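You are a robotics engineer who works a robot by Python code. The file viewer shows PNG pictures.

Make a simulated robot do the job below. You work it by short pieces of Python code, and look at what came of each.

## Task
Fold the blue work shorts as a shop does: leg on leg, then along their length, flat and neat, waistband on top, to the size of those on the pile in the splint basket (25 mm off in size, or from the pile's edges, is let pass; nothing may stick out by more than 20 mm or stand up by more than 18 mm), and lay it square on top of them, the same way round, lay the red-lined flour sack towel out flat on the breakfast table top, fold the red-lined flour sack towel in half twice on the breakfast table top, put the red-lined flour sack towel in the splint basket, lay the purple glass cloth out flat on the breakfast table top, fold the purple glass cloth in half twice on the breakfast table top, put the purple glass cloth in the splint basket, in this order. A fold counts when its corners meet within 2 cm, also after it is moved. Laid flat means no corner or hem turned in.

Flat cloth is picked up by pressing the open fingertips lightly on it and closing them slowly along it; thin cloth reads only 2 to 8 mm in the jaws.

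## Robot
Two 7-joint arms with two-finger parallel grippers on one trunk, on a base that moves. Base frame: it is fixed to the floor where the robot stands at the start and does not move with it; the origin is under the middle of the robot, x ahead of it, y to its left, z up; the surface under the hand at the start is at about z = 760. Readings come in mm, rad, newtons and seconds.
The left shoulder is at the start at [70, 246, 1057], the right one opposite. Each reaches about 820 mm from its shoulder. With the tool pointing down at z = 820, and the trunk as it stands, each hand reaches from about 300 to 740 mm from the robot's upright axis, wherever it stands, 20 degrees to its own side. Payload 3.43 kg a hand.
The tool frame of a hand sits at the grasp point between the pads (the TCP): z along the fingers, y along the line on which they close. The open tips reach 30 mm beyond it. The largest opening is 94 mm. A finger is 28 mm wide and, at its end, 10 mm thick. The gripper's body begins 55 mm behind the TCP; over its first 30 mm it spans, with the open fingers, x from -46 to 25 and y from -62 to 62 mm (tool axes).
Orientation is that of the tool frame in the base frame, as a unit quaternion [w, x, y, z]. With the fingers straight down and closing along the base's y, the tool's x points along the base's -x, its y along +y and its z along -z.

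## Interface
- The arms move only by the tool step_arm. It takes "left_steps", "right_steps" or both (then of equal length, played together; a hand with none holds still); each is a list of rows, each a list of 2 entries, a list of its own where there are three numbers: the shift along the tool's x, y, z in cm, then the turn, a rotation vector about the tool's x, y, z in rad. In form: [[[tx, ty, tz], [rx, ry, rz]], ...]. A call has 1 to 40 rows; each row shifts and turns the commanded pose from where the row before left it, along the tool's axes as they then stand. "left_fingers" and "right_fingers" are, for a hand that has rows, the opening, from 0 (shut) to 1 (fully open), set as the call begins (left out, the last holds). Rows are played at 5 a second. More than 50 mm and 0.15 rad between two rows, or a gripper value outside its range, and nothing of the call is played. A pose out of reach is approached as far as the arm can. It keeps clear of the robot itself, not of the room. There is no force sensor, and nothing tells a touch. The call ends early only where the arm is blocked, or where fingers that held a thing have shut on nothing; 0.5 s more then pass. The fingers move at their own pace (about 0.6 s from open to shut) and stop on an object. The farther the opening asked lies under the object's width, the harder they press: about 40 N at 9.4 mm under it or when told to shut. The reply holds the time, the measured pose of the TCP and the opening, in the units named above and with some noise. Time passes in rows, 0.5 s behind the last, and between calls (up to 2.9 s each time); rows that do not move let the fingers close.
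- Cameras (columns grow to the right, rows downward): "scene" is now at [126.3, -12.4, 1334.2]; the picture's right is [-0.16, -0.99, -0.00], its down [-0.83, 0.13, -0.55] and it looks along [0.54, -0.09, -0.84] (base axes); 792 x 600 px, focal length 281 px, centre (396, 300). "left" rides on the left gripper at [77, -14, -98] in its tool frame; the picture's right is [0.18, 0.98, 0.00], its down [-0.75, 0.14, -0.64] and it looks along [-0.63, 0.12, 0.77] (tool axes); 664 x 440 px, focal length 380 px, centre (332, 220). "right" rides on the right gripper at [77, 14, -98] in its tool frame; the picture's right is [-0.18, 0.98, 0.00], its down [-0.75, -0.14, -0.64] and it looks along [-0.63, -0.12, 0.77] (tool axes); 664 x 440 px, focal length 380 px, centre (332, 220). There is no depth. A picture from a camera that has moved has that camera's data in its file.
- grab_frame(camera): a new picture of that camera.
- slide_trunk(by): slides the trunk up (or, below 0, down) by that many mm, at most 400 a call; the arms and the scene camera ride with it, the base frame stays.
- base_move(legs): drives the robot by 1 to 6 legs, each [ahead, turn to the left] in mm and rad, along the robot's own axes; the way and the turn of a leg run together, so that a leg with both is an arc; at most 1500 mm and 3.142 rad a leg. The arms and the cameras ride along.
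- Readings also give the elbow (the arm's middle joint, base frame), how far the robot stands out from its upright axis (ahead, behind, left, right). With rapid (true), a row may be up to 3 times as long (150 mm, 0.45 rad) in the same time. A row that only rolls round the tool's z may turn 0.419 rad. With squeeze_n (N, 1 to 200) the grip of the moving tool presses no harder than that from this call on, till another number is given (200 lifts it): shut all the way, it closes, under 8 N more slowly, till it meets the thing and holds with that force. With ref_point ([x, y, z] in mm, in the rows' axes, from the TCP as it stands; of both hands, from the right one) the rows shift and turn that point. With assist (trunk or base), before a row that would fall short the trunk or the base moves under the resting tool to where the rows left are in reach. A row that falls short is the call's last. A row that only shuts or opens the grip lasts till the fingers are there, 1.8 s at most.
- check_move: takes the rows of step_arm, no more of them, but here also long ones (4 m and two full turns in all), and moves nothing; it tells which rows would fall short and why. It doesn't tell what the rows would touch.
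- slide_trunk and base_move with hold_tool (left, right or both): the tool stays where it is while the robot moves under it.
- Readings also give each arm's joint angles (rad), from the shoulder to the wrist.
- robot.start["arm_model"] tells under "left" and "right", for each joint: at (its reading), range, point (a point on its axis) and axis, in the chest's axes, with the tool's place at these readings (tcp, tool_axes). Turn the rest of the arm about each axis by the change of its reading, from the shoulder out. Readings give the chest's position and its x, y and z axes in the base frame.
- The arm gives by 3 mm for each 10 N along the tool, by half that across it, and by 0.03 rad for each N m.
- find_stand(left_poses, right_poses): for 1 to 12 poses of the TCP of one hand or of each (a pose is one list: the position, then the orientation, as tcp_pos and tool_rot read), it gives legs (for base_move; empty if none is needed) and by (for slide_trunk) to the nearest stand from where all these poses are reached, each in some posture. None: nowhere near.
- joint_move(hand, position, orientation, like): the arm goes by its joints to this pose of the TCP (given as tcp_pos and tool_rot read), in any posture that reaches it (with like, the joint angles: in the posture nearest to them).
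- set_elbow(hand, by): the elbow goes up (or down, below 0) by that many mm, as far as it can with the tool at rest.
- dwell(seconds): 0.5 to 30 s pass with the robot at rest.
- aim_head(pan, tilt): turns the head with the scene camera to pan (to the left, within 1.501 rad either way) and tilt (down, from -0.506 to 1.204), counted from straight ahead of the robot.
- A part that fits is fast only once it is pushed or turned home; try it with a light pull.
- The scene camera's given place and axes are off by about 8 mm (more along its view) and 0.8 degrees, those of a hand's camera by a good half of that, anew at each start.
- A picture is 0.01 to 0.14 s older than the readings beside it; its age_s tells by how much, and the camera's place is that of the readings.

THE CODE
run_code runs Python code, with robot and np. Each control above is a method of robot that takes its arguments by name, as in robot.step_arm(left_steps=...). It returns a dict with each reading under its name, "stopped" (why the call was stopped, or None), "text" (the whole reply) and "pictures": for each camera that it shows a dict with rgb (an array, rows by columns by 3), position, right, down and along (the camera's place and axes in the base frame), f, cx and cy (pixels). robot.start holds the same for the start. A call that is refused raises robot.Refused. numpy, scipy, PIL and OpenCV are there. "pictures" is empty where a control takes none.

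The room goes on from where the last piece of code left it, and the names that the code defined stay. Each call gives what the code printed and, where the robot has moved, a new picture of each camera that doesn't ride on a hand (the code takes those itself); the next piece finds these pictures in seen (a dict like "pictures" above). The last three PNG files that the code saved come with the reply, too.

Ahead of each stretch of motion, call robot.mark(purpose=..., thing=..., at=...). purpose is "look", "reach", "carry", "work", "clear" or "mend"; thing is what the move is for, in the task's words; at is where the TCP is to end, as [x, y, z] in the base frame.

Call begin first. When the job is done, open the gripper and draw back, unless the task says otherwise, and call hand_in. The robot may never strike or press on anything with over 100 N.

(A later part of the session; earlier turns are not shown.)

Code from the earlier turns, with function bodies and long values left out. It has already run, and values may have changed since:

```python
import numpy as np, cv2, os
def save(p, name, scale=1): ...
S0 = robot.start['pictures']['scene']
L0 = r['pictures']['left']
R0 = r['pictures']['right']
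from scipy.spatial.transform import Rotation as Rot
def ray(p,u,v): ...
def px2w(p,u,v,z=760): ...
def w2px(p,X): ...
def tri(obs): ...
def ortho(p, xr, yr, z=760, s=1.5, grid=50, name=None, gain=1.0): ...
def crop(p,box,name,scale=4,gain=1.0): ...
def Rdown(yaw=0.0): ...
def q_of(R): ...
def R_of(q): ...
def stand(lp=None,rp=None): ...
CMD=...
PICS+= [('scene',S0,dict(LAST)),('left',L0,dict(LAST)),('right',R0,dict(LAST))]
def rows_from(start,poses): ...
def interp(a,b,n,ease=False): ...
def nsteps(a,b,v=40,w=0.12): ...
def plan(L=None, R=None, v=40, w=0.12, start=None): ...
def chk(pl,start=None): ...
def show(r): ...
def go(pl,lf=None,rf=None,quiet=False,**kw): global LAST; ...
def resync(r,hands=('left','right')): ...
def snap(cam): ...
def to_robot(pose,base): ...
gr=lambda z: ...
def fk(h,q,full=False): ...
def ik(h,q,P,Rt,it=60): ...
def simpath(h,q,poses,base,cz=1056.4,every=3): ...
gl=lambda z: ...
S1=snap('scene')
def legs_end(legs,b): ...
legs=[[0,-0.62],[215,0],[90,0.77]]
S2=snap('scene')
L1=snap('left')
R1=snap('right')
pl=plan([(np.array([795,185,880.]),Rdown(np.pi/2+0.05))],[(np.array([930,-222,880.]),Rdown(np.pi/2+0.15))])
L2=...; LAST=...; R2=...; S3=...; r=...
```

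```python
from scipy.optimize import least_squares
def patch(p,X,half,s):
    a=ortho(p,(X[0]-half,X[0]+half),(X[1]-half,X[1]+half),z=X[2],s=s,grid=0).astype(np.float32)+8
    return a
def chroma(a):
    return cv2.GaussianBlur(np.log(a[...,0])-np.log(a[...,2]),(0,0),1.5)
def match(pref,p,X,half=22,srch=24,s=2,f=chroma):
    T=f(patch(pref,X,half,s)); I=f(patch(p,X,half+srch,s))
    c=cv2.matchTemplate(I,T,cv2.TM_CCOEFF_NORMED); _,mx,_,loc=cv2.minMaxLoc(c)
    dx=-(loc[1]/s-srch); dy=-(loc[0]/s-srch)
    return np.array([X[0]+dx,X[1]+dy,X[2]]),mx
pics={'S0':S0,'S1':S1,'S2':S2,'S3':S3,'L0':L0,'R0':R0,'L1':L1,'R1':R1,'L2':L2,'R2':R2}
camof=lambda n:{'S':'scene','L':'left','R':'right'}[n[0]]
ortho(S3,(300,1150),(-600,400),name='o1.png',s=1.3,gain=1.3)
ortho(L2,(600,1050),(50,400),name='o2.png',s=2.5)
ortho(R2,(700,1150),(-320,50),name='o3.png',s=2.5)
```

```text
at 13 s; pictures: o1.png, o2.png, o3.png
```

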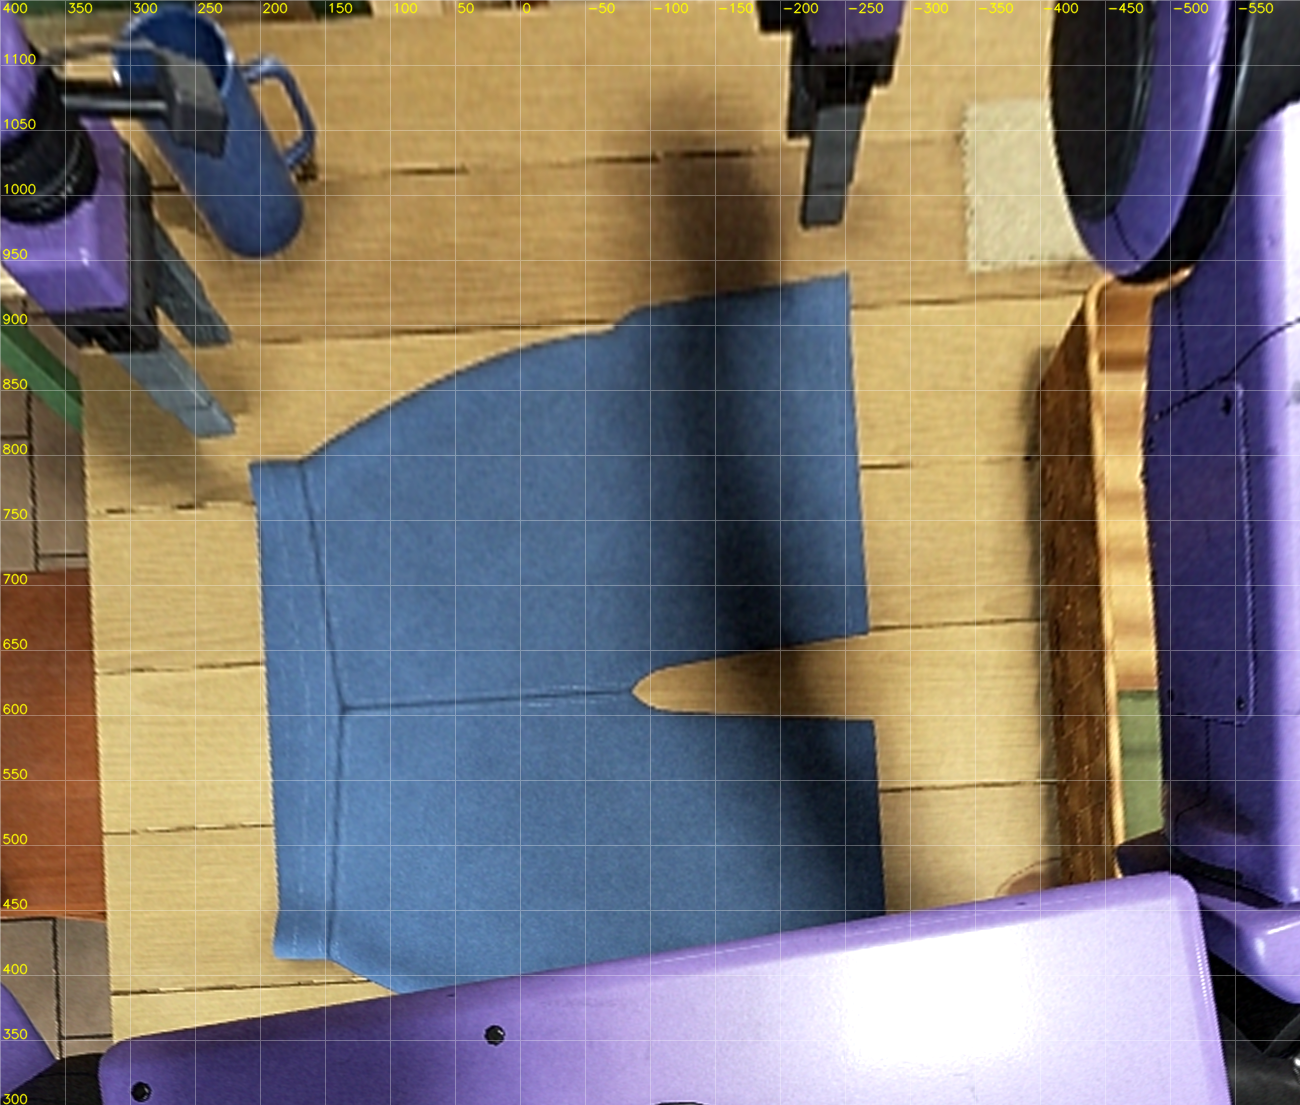

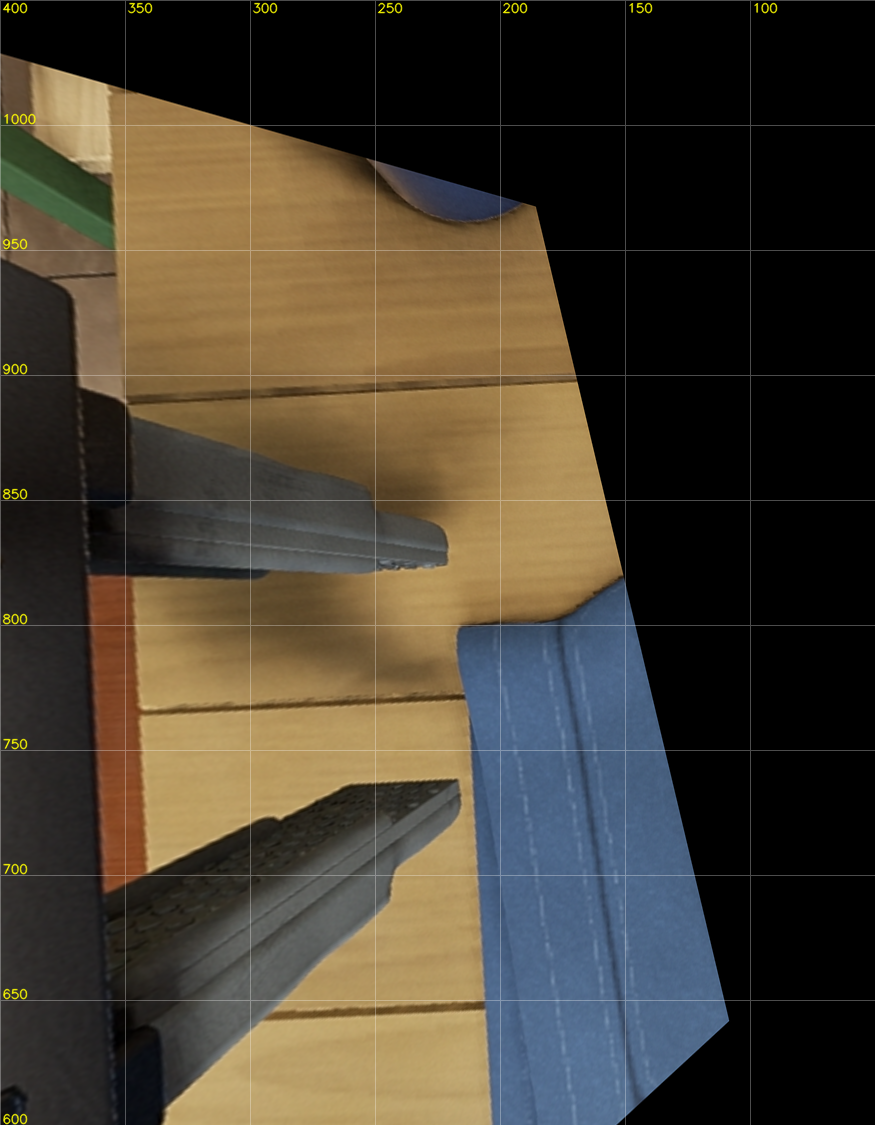

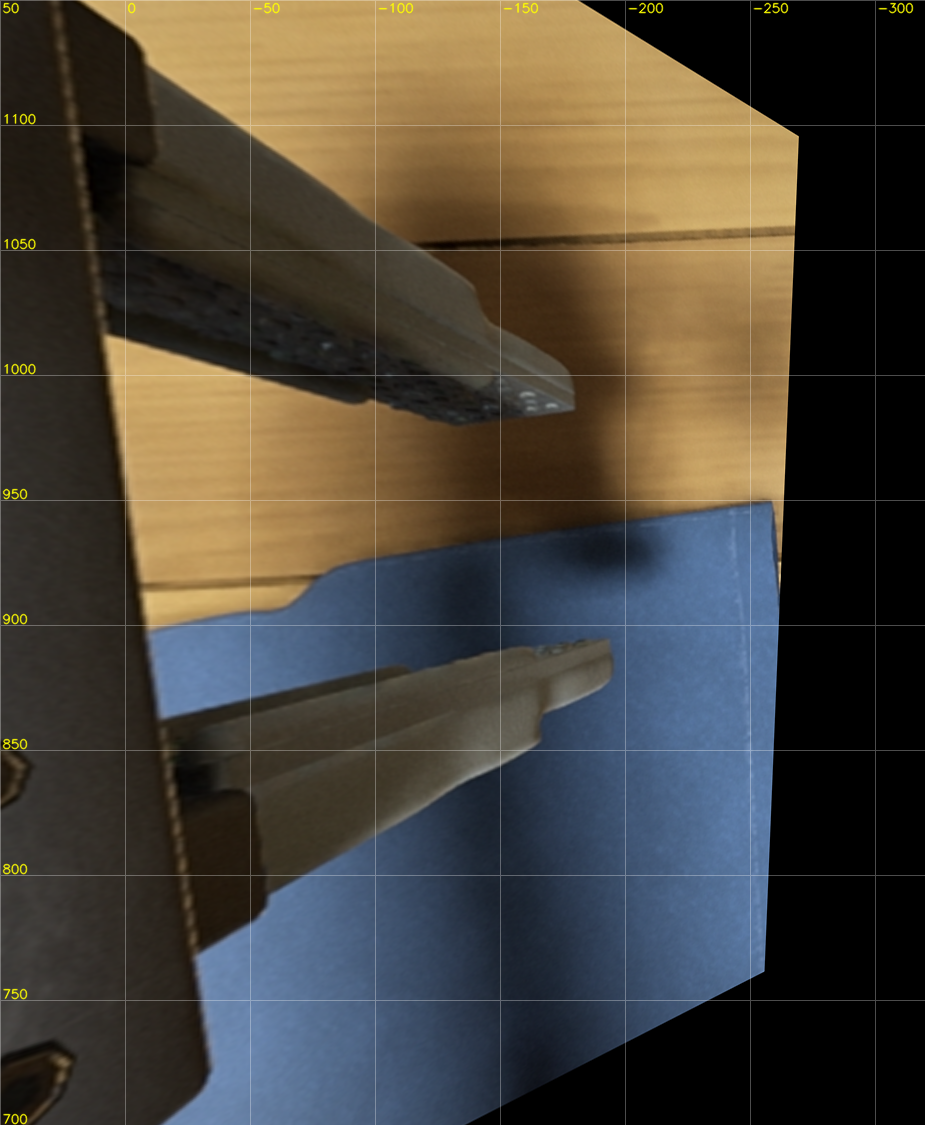

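```python
feat={'A':((940,-252),'S3',['S0','S2','S1','R1']),
 'B':((793,208),'S3',['S0','S1','S2']),
 'B2':((796,168),'S3',['S0','S1','S2','L2']),
 'C':((618,-86),'S3',['S0','S1','S2','L0','R0']),
 'D':((662,-268),'S3',['S0','S1','S2']),
 'E':((596,-272),'S3',['S0','S1','S2','L0']),
 'F':((318,-287),'S0',['S1']),
 'G':((413,189),'S3',['S0','S1','L0']),
 'H':((903,-80),'S3',['S1','S2','R2']),
 'N1':((942,-345),'S3',['S1','S2','R1']),
 'N2':((1071,-341),'S3',['S1','S2','R1']),
 'K':((450,-375),'S0',['S1','R0']),
}
OBS=[]
for k,(xy,ref,oth) in feat.items():
    X=np.array([xy[0],xy[1],760.]); OBS.append((k,ref,*w2px(pics[ref],X)[0]))
    s=k+' '
    for o in oth:
        Y,c=match(pics[ref],pics[o],X)
        s+=' %s(%.1f,%.1f|%.2f)'%(o,Y[0]-X[0],Y[1]-X[1],c)
        if c>0.85: OBS.append((k,o,*w2px(pics[o],Y)[0]))
    print(s)
OBS+=[('A','R2',*w2px(R2,np.array([949.5,-258.5,760]))[0]),('B','L2',*w2px(L2,np.array([799.5,217,760]))[0])]
def plank_pts(p,k):
    out=[]
    for y in range(-1300,330,25):
        x0=392+126.3*k-0.053*(y-200)
        xs=x0+np.arange(-22,22.1,0.5); ys=y+np.arange(-10,10.1,2)
        X=np.stack(np.broadcast_arrays(xs[:,None]-0.053*(ys[None,:]-y),ys[None,:],np.full((1,1),760.)),-1)
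        uv,zz=w2px(p,X); H,W=p['rgb'].shape[:2]
        if zz.min()<=0 or uv.min()<1 or uv[...,0].max()>W-1 or uv[...,1].max()>H-1: continue
        a=cv2.remap(np.asarray(p['rgb']).astype(np.float32),(uv[...,0]-.5).astype(np.float32),(uv[...,1]-.5).astype(np.float32),cv2.INTER_LINEAR)
        if not ((a[...,0]>a[...,2]*1.25)&(a[...,1]>a[...,0]*0.62)).mean()>0.97: continue
        g=a[...,1].mean(1); m=np.median(g); i=np.argmin(g)
        if g[i]>0.85*m or i<10 or i>len(g)-11: continue
        rest=np.r_[g[:i-9],g[i+10:]]
        if rest.min()<0.9*m: continue
        w=np.clip(m*0.95-g[i-8:i+9],0,None); xc=(w*xs[i-8:i+9]).sum()/w.sum()
        out.append(w2px(p,np.array([xc,y,760.]))[0])
    return out
LOBS=[]
for n,p in pics.items():
    for k in range(0,6):
        for uv in plank_pts(p,k): LOBS.append((k,n,*uv))
from collections import Counter
print(Counter((o[1]) for o in LOBS))
crop(S0,(350,195,470,245),'c1.png',10,1.3); crop(S3,(215,225,285,295),'c2.png',10,1.5); crop(S3,(400,190,470,260),'c3.png',10,1.5)
```

```text
A  S0(-6.0,3.0|0.99) S2(1.5,-8.5|1.00) S1(24.0,-20.0|0.44) R1(4.0,13.5|0.90)
B  S0(-6.0,2.0|0.99) S1(-4.0,-7.0|0.99) S2(4.0,-8.0|0.99)
B2  S0(-7.0,4.0|1.00) S1(-5.0,-6.5|1.00) S2(4.0,-8.0|1.00) L2(6.0,9.5|0.98)
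C  S0(-7.0,5.0|0.99) S1(-6.0,-5.0|1.00) S2(3.5,-8.5|1.00) L0(1.5,1.0|1.00) R0(7.0,-2.0|1.00)
D  S0(-6.5,4.0|0.99) S1(-7.0,-4.5|0.99) S2(2.5,-9.0|0.99)
E  S0(-6.5,3.0|0.99) S1(-6.0,-5.5|0.99) S2(3.0,-8.5|0.99) L0(0.5,-3.0|0.99)
F  S1(1.0,-7.5|1.00)
G  S0(-4.5,1.0|0.98) S1(-2.0,-6.5|0.98) L0(-1.0,9.0|0.99)
H  S1(-8.5,-5.5|1.00) S2(2.5,-9.0|1.00) R2(13.0,3.0|0.98)
N1  S1(-11.0,-3.5|0.97) S2(2.0,-9.0|0.97) R1(19.5,-24.0|0.68)
N2  S1(-11.5,-5.0|0.95) S2(0.0,-10.0|0.97) R1(23.0,-10.0|0.97)
K  S1(0.5,-8.5|0.98) R0(4.5,-17.0|0.96)
Counter({'S3': 52, 'S2': 41, 'S0': 32, 'L1': 25, 'R1': 17, 'S1': 15, 'L0': 14, 'R0': 8, 'L2': 5, 'R2': 2})
at 13 s; pictures: c1.png, c2.png, c3.png
```

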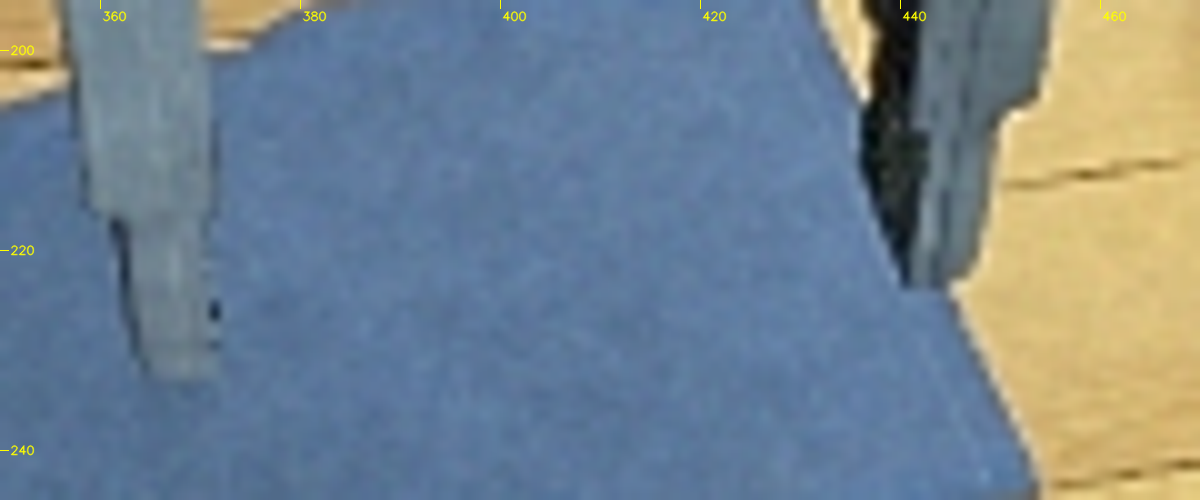

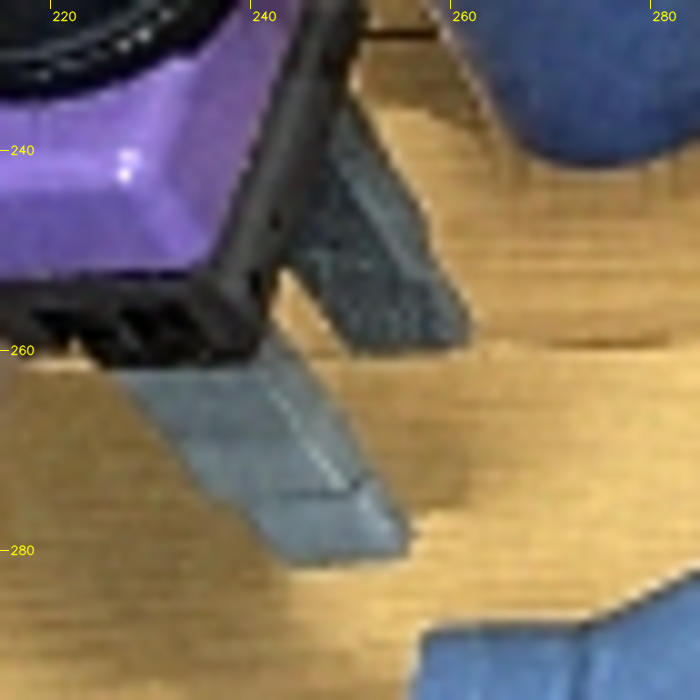

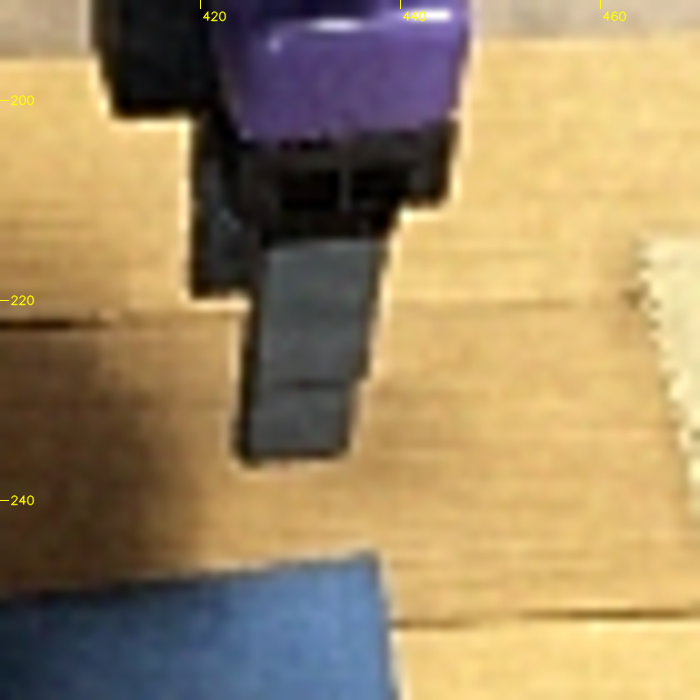

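```python
def rd(p):
    for c,pp,r in PICS:
        if pp is p: return r
TOBS=[('S0','left',1,1,371.5,232.5,1.0),('S0','left',1,-1,440.3,223.7,1.0),('S3','left',-1,-1,250,260.3,1.0),('S3','left',1,-1,262,259.6,1.0),
('L0','left',1,-1,217.5,115,2),('L0','left',-1,-1,218,173,3),('L0','left',1,1,457,155,2),('L0','left',-1,1,434,209,2),
('R0','right',1,-1,193.5,159.7,2),('R0','right',-1,-1,220,214,2),('R0','right',1,1,453.5,114.5,2),('R0','right',-1,1,452.5,180,3),
('L2','left',1,-1,273.5,124,2),('L2','left',1,1,408,147.5,2),('L2','left',-1,1,389,201,2),
('R2','right',1,-1,248.5,149.7,2),('R2','right',-1,-1,269,205,2),('R2','right',1,1,391.5,125,2)]
CI={'scene':0,'left':1,'right':2}
def corr(p,c):
    M=np.array([p['right'],p['down'],p['along']],float).T
    U,_,Vt=np.linalg.svd(M); M=U@Vt
    M2=M@Rot.from_rotvec(c[3:6]).as_matrix()
    q=dict(p); q.update(position=np.array(p['position'])+M@c[:3],right=M2[:,0],down=M2[:,1],along=M2[:,2],f=p['f']*(1+c[6]))
    return q
keys=sorted({o[0] for o in OBS})
def unpack(x):
    return x[:21].reshape(3,7),x[21],x[22],x[23],x[24],x[25:31],x[31:].reshape(-1,3)
def resid(x,verbose=False):
    C,zt,zc,wx,sl,xk,P=unpack(x); res=[]
    cp={n:corr(p,C[CI[camof(n)]]) for n,p in pics.items()}
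    for k,n,u,v in OBS:
        X=P[keys.index(k)]; e=w2px(cp[n],X)[0]-[u,v]; res+=list(e/0.6)
        if verbose and np.abs(e).max()>1.2: print(k,n,np.round(e,1))
    for i,k in enumerate(keys): res.append((P[i,2]-zt-(0 if k[0] in 'NK' else zc))/1.2)
    le=[]
    for k,n,u,v in LOBS:
        X=px2w(cp[n],u,v,zt); le.append((X[0]-xk[k]-sl*X[1]))
    res+=list(np.array(le)/1.5)
    if verbose: print('line rms',np.sqrt(np.median(np.square(le))))
    for n,h,sx,sy,u,v,sg in TOBS:
        r=rd(pics[n]); X=np.array(r[h+'_tcp_pos'])+R_of(r[h+'_tool_rot']).apply([sx*wx,sy*r[h+'_gripper_width']/2,30])
        e=w2px(cp[n],X)[0]-[u,v]; res+=list(e/sg)
        if verbose: print(n,sx,sy,np.round(e,1))
    res+=list(C[0,:3]/7)+list(C[0,3:6]/0.012)+list(C[1:,:3].ravel()/4)+list(C[1:,3:6].ravel()/0.007)+list(C[:,6]/0.004)+[(zt-760)/8,(zc-3)/2,(wx-14)/2]
    return np.array(res)
x0=np.r_[np.zeros(21),760,3,14,-0.053,403+126.3*np.arange(6),np.array([[*feat[k][0],762] for k in keys]).ravel()]
sol=least_squares(resid,x0,loss='soft_l1',x_scale='jac')
resid(sol.x,True)
CAL,ZT,zc,wx,sl,xk,P=unpack(sol.x)
np.set_printoptions(suppress=True,linewidth=160)
print(np.round(CAL,4),ZT,zc,wx,sl,xk); print({k:np.round(P[i],1) for i,k in enumerate(keys)})
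cov=np.linalg.pinv(sol.jac.T@sol.jac); print('sd zt',np.sqrt(cov[21,21]))
```

```text
A R1 [-13.6   5.4]
G L0 [-1.2 -0.1]
line rms 0.2726719393226873
S0 1 1 [ 1.5 -0.4]
S0 1 -1 [0.9 0.1]
S3 -1 -1 [-0.1 -0.4]
S3 1 -1 [-0.5 -0.2]
L0 1 -1 [-0.3  0.6]
L0 -1 -1 [-0.3  2.8]
L0 1 1 [-0.8  1.3]
L0 -1 1 [-1.5 -0.5]
R0 1 -1 [-0.7 -4.9]
R0 -1 -1 [-0.  -2.4]
R0 1 1 [-0.3 -4.6]
R0 -1 1 [-0.4 -3.8]
L2 1 -1 [2.3 0.4]
L2 1 1 [-0.2 -0.6]
L2 -1 1 [-0.4 -0. ]
R2 1 -1 [1.8 0.9]
R2 -1 -1 [2.4 3.2]
R2 1 1 [-0.2  1.6]
[[  8.7773  -3.1605 -16.0338   0.002   -0.0059   0.0063  -0.0021]
 [ -1.1996  -1.0531  -6.601   -0.0022  -0.003   -0.0011   0.0017]
 [  3.3012  -2.3954   5.045    0.0048  -0.0008  -0.0004   0.0017]] 757.5550892135785 3.5549371347232683 13.528818437034404 -0.0497322747612257 [ 397.67066639  525.9261608   655.38535465  783.50906747  912.79085478 1039.98705763]
{'A': array([ 945.5, -259.3,  762.3]), 'B': array([802.2, 214.6, 761.4]), 'B2': array([804.8, 174.3, 761.1]), 'C': array([620.8, -88.6, 758.1]), 'D': array([ 663.1, -275.6,  760.9]), 'E': array([ 595.4, -279.8,  761. ]), 'F': array([ 315.6, -296.4,  761.1]), 'G': array([409.2, 192.6, 764.3]), 'H': array([913.3, -83.2, 760.3]), 'K': array([ 453.1, -389.7,  757.4]), 'N1': array([ 954.2, -356.4,  757.6]), 'N2': array([1086.3, -352.1,  758.4])}
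sd zt 0.918599387457275
at 13 s; pictures: none, as the robot has not moved
```

```python
def cal(p,cam): return corr(p,CAL[CI[cam]])
def csnap(cam): return cal(snap(cam),cam)
def RY(a,yaw=0.0): return Rot.from_rotvec(a*np.array([-np.sin(yaw),np.cos(yaw),0]))
def tip2tcp(tip,R): return (np.asarray(tip,float)-R.apply([0,0,30.]),R)
RL=RY(0.03,0.06)*Rdown(np.pi/2+0.06); RR=RY(0.03,0.18)*Rdown(np.pi/2+0.18)
GL=np.array([793.6,192.4]); GR=np.array([931.7,-239.5])
pl=plan([tip2tcp([*GL,775],RL),tip2tcp([*GL,757.5],RL)],[tip2tcp([*GR,775],RR),tip2tcp([*GR,757.5],RR)],v=[30,6])
r=chk(pl)
if 'every row' in r['text']:
    robot.mark(purpose='reach',thing='blue work shorts',at=[*GR,787.5])
    go(pl)
    L3=csnap('left'); R3=csnap('right'); save(L3,'L.png',1.5); save(R3,'R.png',1.5)
```

```text
every row is in reach
t 14.1 stopped None base [264.8, -150.6, 0.154] chest z 1058
 left [795.  192.6 792.8] err [0.5 0.1 5.3] rot err 0.004 w 51.3 j [ 1.8   0.68  1.    1.39  1.44  1.45 -1.48] elbow [506.0, 304.9, 1097.0]
 right [ 932.3 -239.3  791. ] err [-0.3  0.   3.5] rot err 0.003 w 51.0 j [ 1.9  -0.18 -0.16  0.87  0.6  -1.27 -1.25] elbow [641.0, -290.0, 1123.0]
at 14 s; pictures: scene, L.png, R.png
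```

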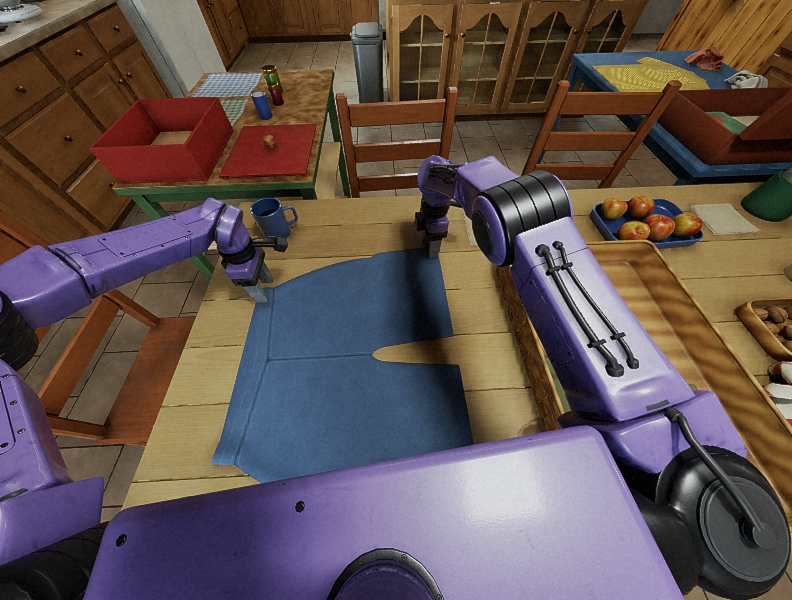

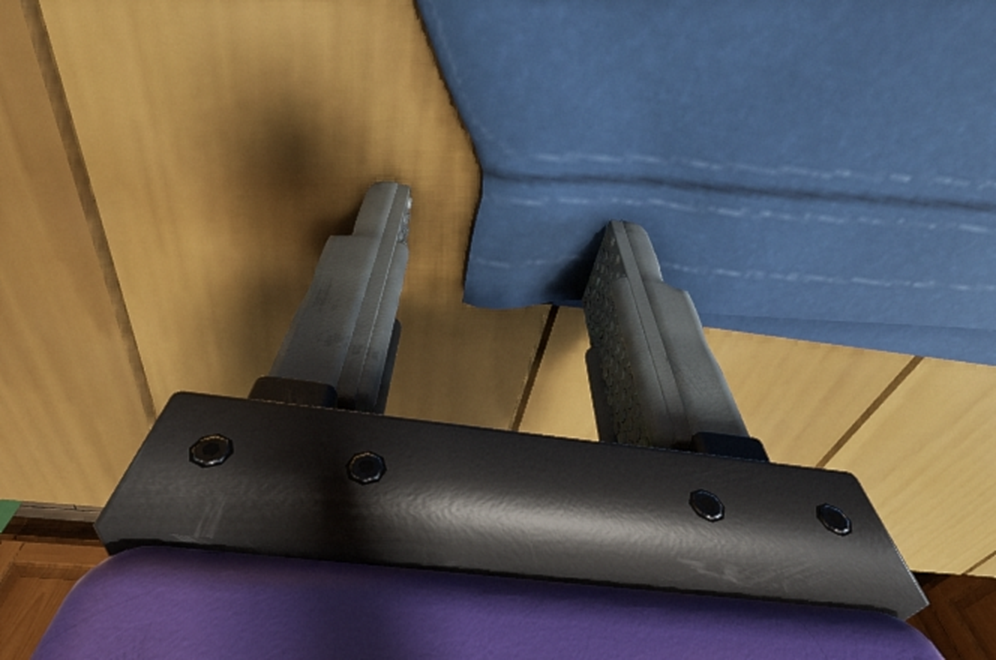

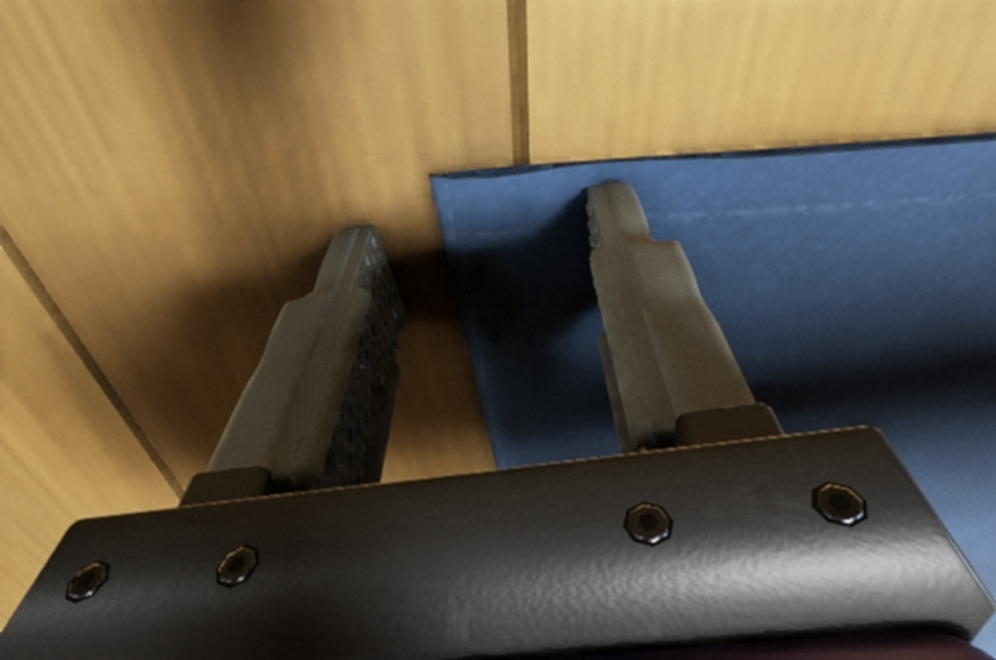

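```python
def up(h,dz): return (CMD[h][0]+[0,0,dz],CMD[h][1])
pl={'left':[up('left',2.8)]*6,'right':[up('right',1.2)]*6}
go(pl,lf=0,rf=0,squeeze_n=30)
L4=csnap('left'); R4=csnap('right'); save(L4,'L.png',1.5); save(R4,'R.png',1.5)
```

```text
t 15.9 stopped None base [264.8, -150.6, 0.154] chest z 1058
 left [794.6 192.3 793.9] err [ 0.1 -0.2  3.6] rot err 0.007 w 3.7 j [ 1.8   0.68  1.    1.39  1.44  1.46 -1.49] elbow [506.0, 304.9, 1097.0]
 right [ 932.1 -239.4  791.8] err [-0.5 -0.1  3.1] rot err 0.003 w 2.7 j [ 1.91 -0.18 -0.16  0.88  0.6  -1.26 -1.25] elbow [640.0, -289.0, 1125.0]
at 16 s; pictures: scene, L.png, R.png
```

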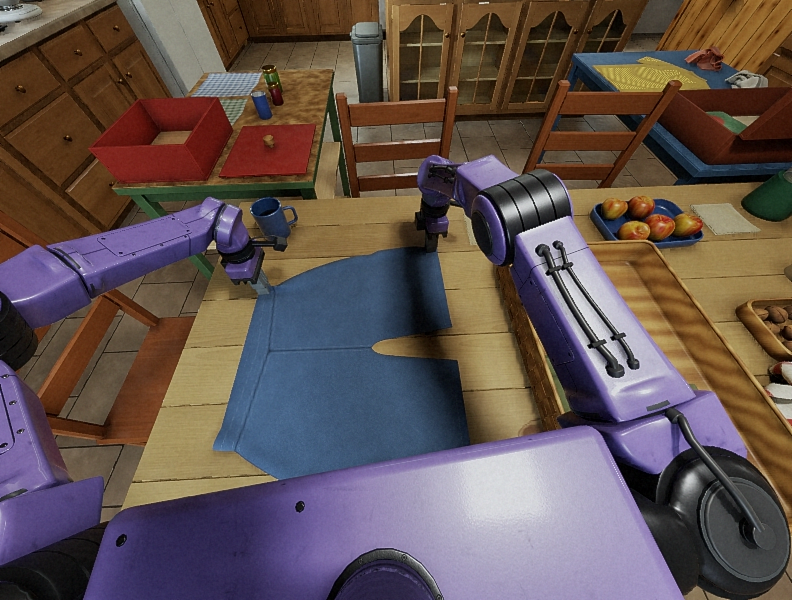

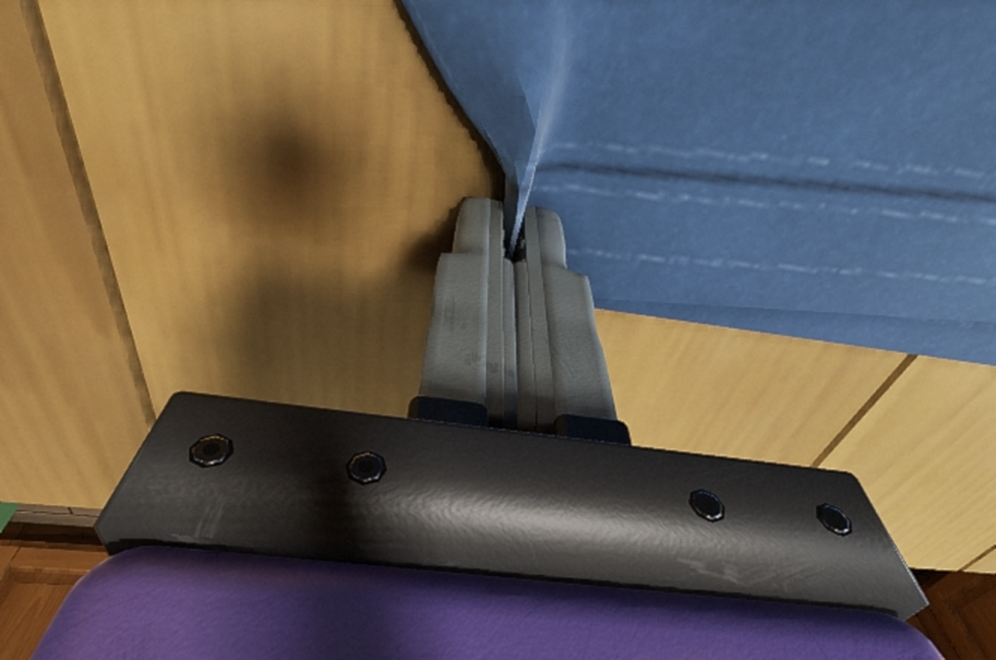

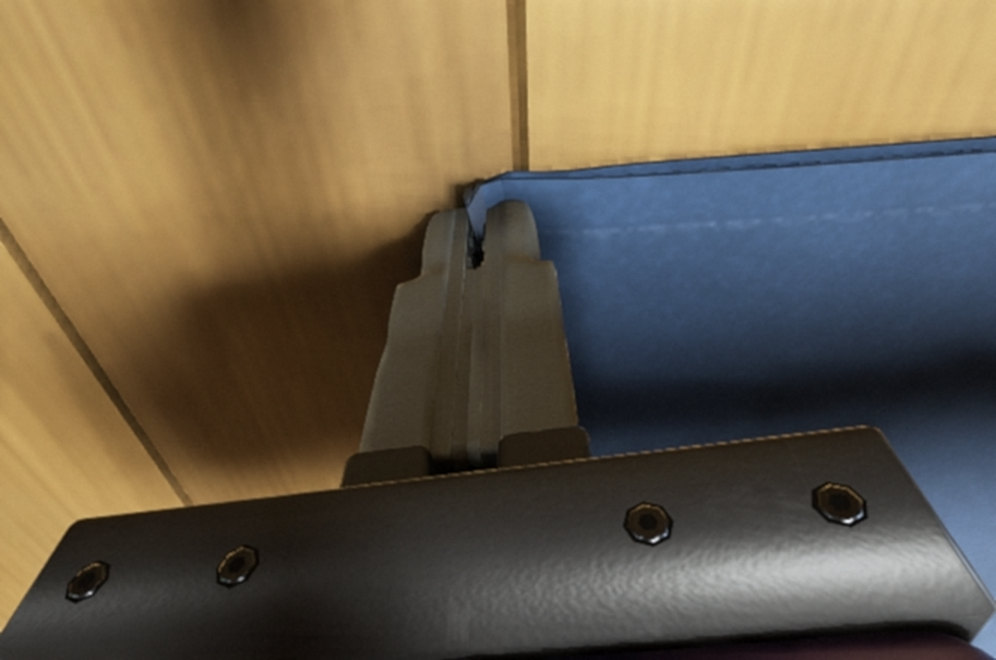

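```python
S4=csnap('scene'); S3c=cal(S3,'scene')
ortho(S4,(300,1050),(-450,350),z=761,name='o1.png',s=1.6,gain=1.4)
for k in 'CDEG':
    X=P[keys.index(k)].copy(); X[2]=761
    Y,c=match(S3c,S4,X,srch=35); print(k,np.round(X),np.round(Y-X,1),round(c,2))
```

```text
C [621. -89. 761.] [16.5  2.   0. ] 1.0
D [ 663. -276.  761.] [22.5  2.   0. ] 0.93
E [ 595. -280.  761.] [11.   3.5  0. ] 0.99
G [409. 193. 761.] [22.   5.5  0. ] 0.99
at 16 s; pictures: o1.png
```

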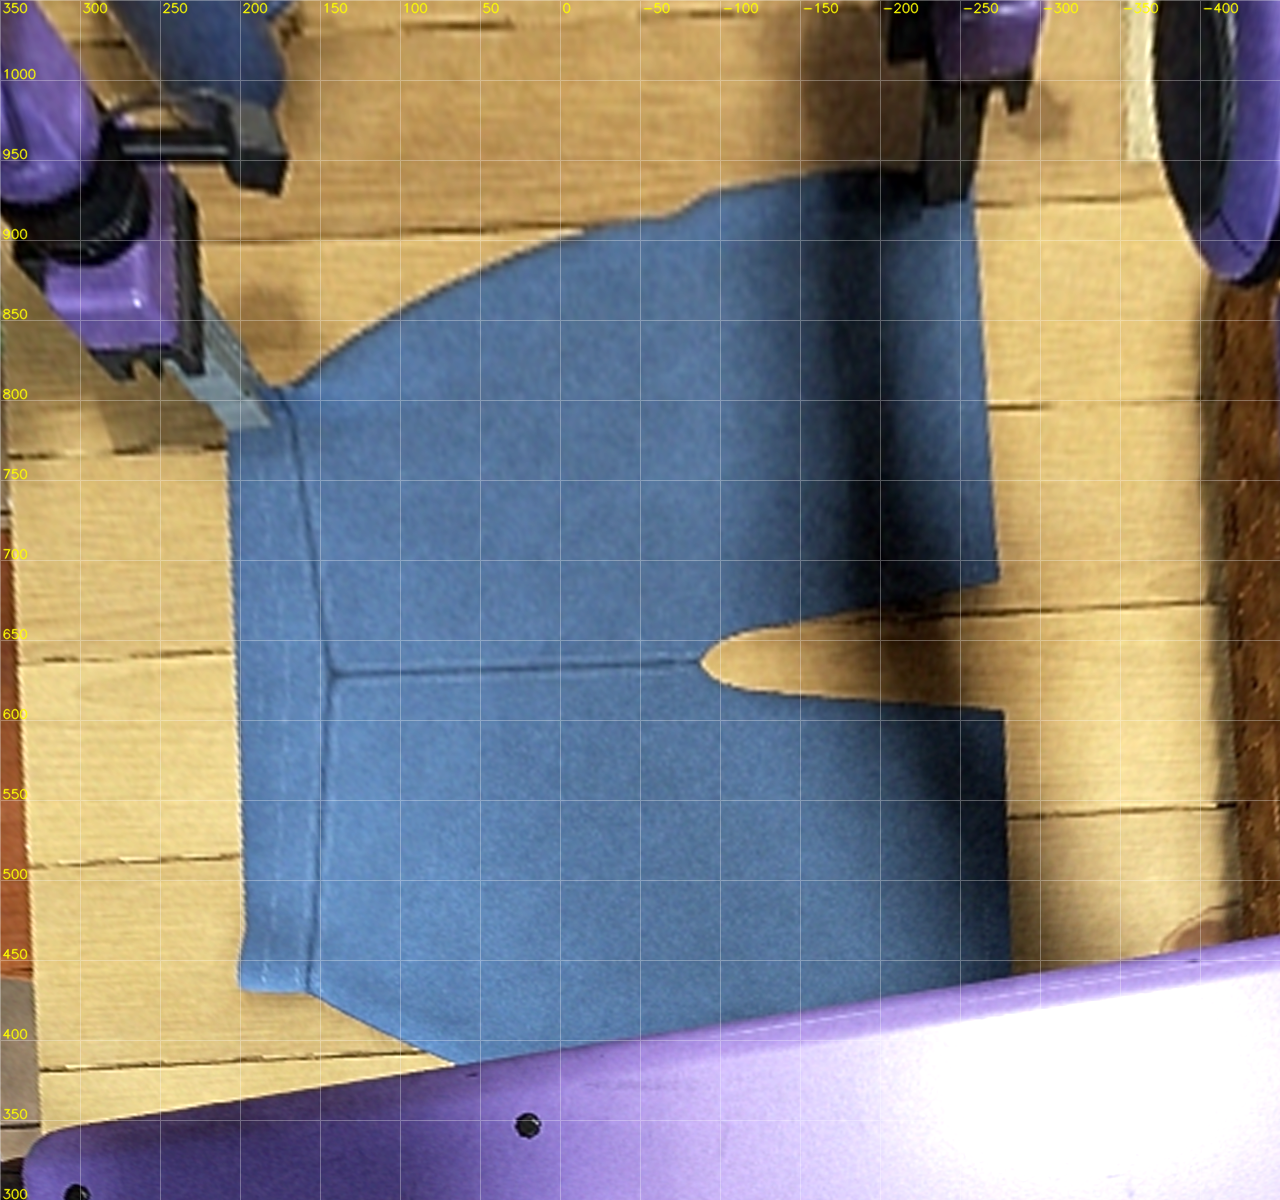

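```python
def tip_of(h): return CMD[h][0]+CMD[h][1].apply([0,0,30.])
ax0=np.array([632.7,28.,761.]); yawc=0.041; nn=np.array([np.cos(yawc),np.sin(yawc),0]); aa=np.array([-np.sin(yawc),np.cos(yawc),0])
F1={}
for h,y0,y1 in (('left',0.06,0.03),('right',0.18,-0.08)):
    t=tip_of(h); F1[h]=dict(r=(t-ax0)@nn,s=(t-ax0)@aa,y0=y0,y1=y1)
print(F1)
def fold1_pose(h,th,zend=19,loss=5):
    f=F1[h]; u=th/np.pi
    rho=(f['r']-loss*u)*(1-0.11*np.sin(2*th)**2)*(1-0.02*np.sin(th)**2)
    tip=ax0+f['s']*aa+nn*rho*np.cos(th); tip[2]=761+rho*np.sin(th)+3*(1-u)+zend*max(0,2*u-1)**2
    yaw=f['y0']*(1-u)+f['y1']*u
    return tip2tcp(tip,RY(0.03-0.815*u,yawc)*Rdown(np.pi/2+yaw))
TH=np.radians(92)
p1={h:[fold1_pose(h,t) for t in TH*np.array([0.03,0.08,0.15,0.22,0.3,0.38,0.46,0.54,0.62,0.7,0.78,0.86,0.93,0.98,1])] for h in F1}
chk(p1)
b0=LAST['robot x, y, heading']; b1=legs_end([[-340,0]],b0); print(b1)
p2={h:[fold1_pose(h,t) for t in np.linspace(TH,np.pi,16)[1:]] for h in F1}
for h in F1:
    q=simpath(h,LAST[h+'_joint angles'],p1[h],b0,every=7)
    for d in np.linspace(0,-340,8): q=simpath(h,q,p1[h][-1:],legs_end([[d,0]],b0),every=0) if d==-340 else ik(h,q,to_robot(p1[h][-1],legs_end([[d,0]],b0))[0]-[0,0,1056.4],to_robot(p1[h][-1],legs_end([[d,0]],b0))[1].as_matrix())[0]
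    q=simpath(h,q,p2[h],b1,every=5)
```

```text
{'left': {'r': np.float64(167.50329421662784), 's': np.float64(157.66678923152398), 'y0': 0.06, 'y1': 0.03}, 'right': {'r': np.float64(287.7842981719641), 's': np.float64(-279.53076346919323), 'y0': 0.18, 'y1': -0.08}}
every row is in reach
[ -71.176 -202.753    0.154]
left 0 [794. 192. 802.] [ 1.83  0.7   1.    1.42  1.43  1.46 -1.48] err 0.0 0.00 elbow [ 303.  415. 1101.]
left 7 [715. 189. 904.] [ 2.18  1.08  0.98  1.98  1.23  1.51 -1.28] err 0.0 0.00 elbow [ 210.  490. 1133.]
left 14 [609. 185. 952.] [ 2.45  1.55  0.97  2.47  0.97  1.76 -1.29] err 0.0 0.00 elbow [ 103.  535. 1070.]
left 0 [609. 185. 952.] [ 1.89  0.46  1.09  0.82  1.55  1.36 -1.77] err 0.0 0.00 elbow [ 331.  352. 1128.]
left 0 [592. 184. 949.] [ 1.93  0.57  1.08  1.01  1.51  1.29 -1.66] err 0.0 0.00 elbow [ 316.  380. 1135.]
left 5 [523. 181. 907.] [ 2.02  0.89  1.    1.59  1.26  1.04 -1.25] err 0.0 0.00 elbow [ 257.  457. 1129.]
left 10 [467. 179. 856.] [ 2.01  1.12  0.91  1.91  0.89  0.88 -0.9 ] err 0.0 0.00 elbow [ 212.  496. 1103.]
left 14 [443. 178. 801.] [ 1.86  1.2   0.89  2.    0.48  0.76 -0.57] err 0.0 0.00 elbow [ 197.  507. 1075.]
right 0 [ 932. -240.  808.] [ 1.97 -0.19 -0.15  0.93  0.6  -1.25 -1.25] err 0.0 0.00 elbow [ 344. -195. 1140.]
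right 7 [ 802. -245.  985.] [ 2.86 -0.34 -0.01  1.82  0.65 -1.01 -1.36] err 0.0 0.00 elbow [ 175. -150. 1310.]
right 8 [ 777. -246. 1007.] [ 2.95 -0.34  0.03  1.91  0.63 -1.01 -1.34] err 20.5 0.05 elbow [ 152. -150. 1319.]
right 9 [ 750. -247. 1029.] [ 2.95  0.01  0.25  2.02  0.11 -0.98 -0.91] err 58.0 0.15 elbow [ 154. -243. 1335.]
right 14 [ 623. -252. 1069.] [ 2.95  0.87  0.98  2.38 -0.5  -1.65  0.27] err 0.0 0.00 elbow [ 126. -452. 1255.]
right 0 [ 623. -252. 1069.] [ 2.17  0.29  1.03  0.99 -0.69 -1.59 -0.41] err 0.0 0.00 elbow [ 313. -304. 1206.]
right 0 [ 594. -253. 1065.] [ 2.26  0.38  1.    1.22 -0.75 -1.52 -0.31] err 0.0 0.00 elbow [ 295. -330. 1221.]
right 5 [ 476. -258.  991.] [ 2.48  0.58  0.85  1.97 -1.13 -1.24  0.17] err 0.0 0.00 elbow [ 241. -386. 1246.]
right 10 [ 382. -262.  901.] [ 2.51  0.5   0.73  2.41 -1.63 -1.17  0.85] err 0.0 0.00 elbow [ 243. -367. 1256.]
right 14 [ 340. -264.  801.] [ 2.21  0.24  0.62  2.46 -2.02 -1.41  1.51] err 0.0 0.00 elbow [ 313. -298. 1208.]
at 16 s; pictures: scene
```

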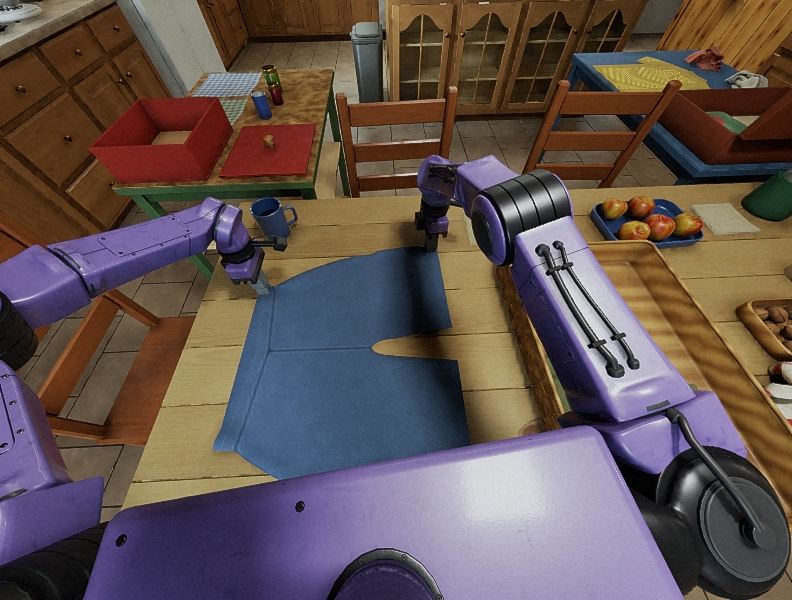

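```python
robot.mark(purpose='work',thing='blue work shorts',at=list(map(float,fold1_pose('right',np.pi)[0])))
go(p1)
L5=csnap('left'); R5=csnap('right'); save(L5,'L.png',1.2); save(R5,'R.png',1.2)
```

```text
t 19.6 stopped None base [264.8, -150.6, 0.154] chest z 1056
 left [610.1 185.3 952.1] err [0.8 0.5 0.4] rot err 0.007 w 3.7 j [ 2.44  1.53  0.98  2.47  0.98  1.76 -1.28] elbow [288.0, 398.0, 1073.0]
 right [ 623.7 -251.7 1070.1] err [0.6 0.5 0.6] rot err 0.006 w 2.4 j [ 2.96  0.87  0.96  2.38 -0.5  -1.65  0.26] elbow [455.0, -576.0, 1255.0]
at 21 s; pictures: scene, L.png, R.png
```

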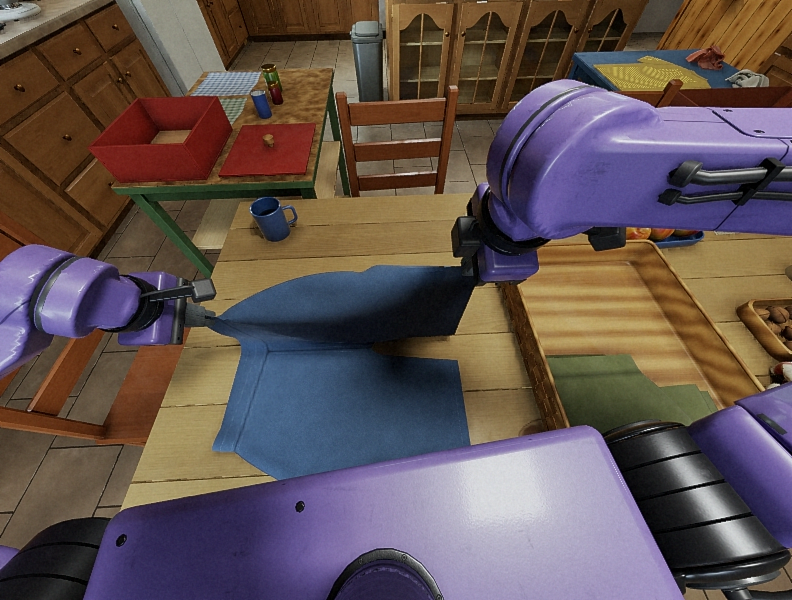

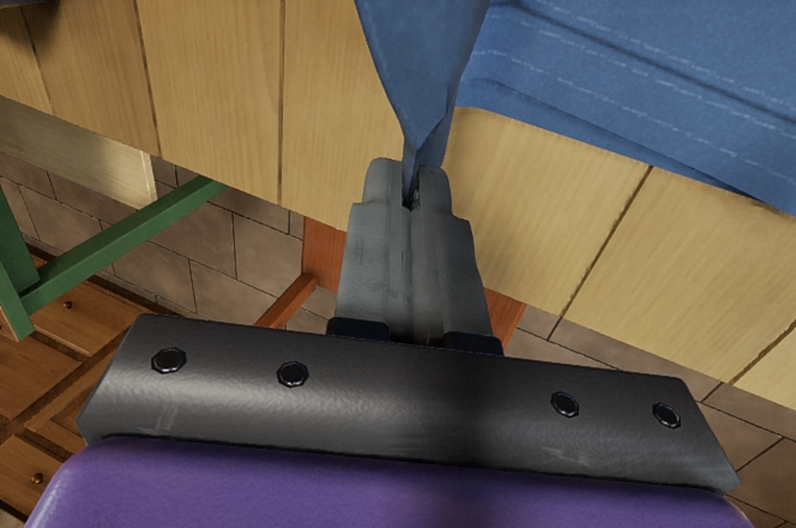

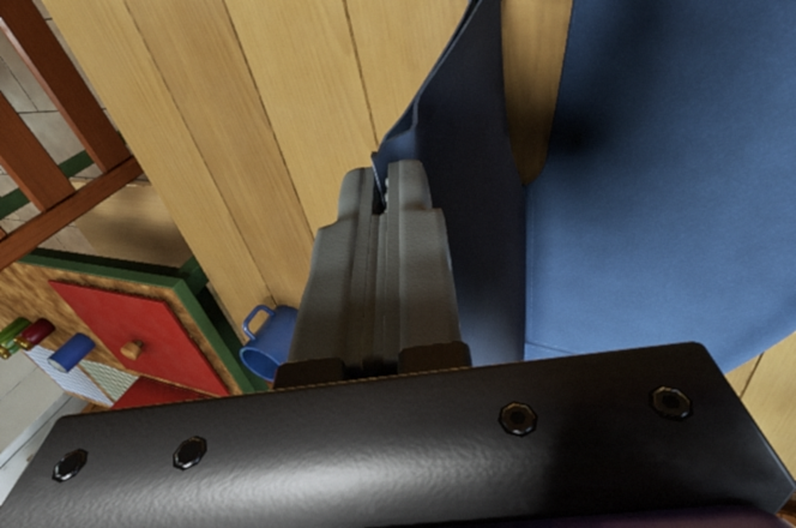

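```python
S5=csnap('scene')
r=robot.base_move(legs=[[-340,0]],hold_tool='both'); LAST=r; show(r)
S6=csnap('scene')
ortho(S6,(250,950),(-450,350),z=761,name='o1.png',s=1.6,gain=1.4)
```

```text
t 29.1 stopped None base [-66.7, -198.2, 0.161] chest z 1057
 left [610.9 188.5 951.8] err [1.6 3.7 0.1] rot err 0.006 w 3.7 j [ 1.88  0.47  1.12  0.83  1.52  1.37 -1.76] elbow [203.0, 202.0, 1127.0]
 right [ 627.3 -247.4 1069.5] err [4.2 4.8 0. ] rot err 0.005 w 2.4 j [ 2.18  0.29  1.03  0.99 -0.68 -1.59 -0.41] elbow [289.0, -451.0, 1207.0]
at 30 s; pictures: scene, o1.png
```

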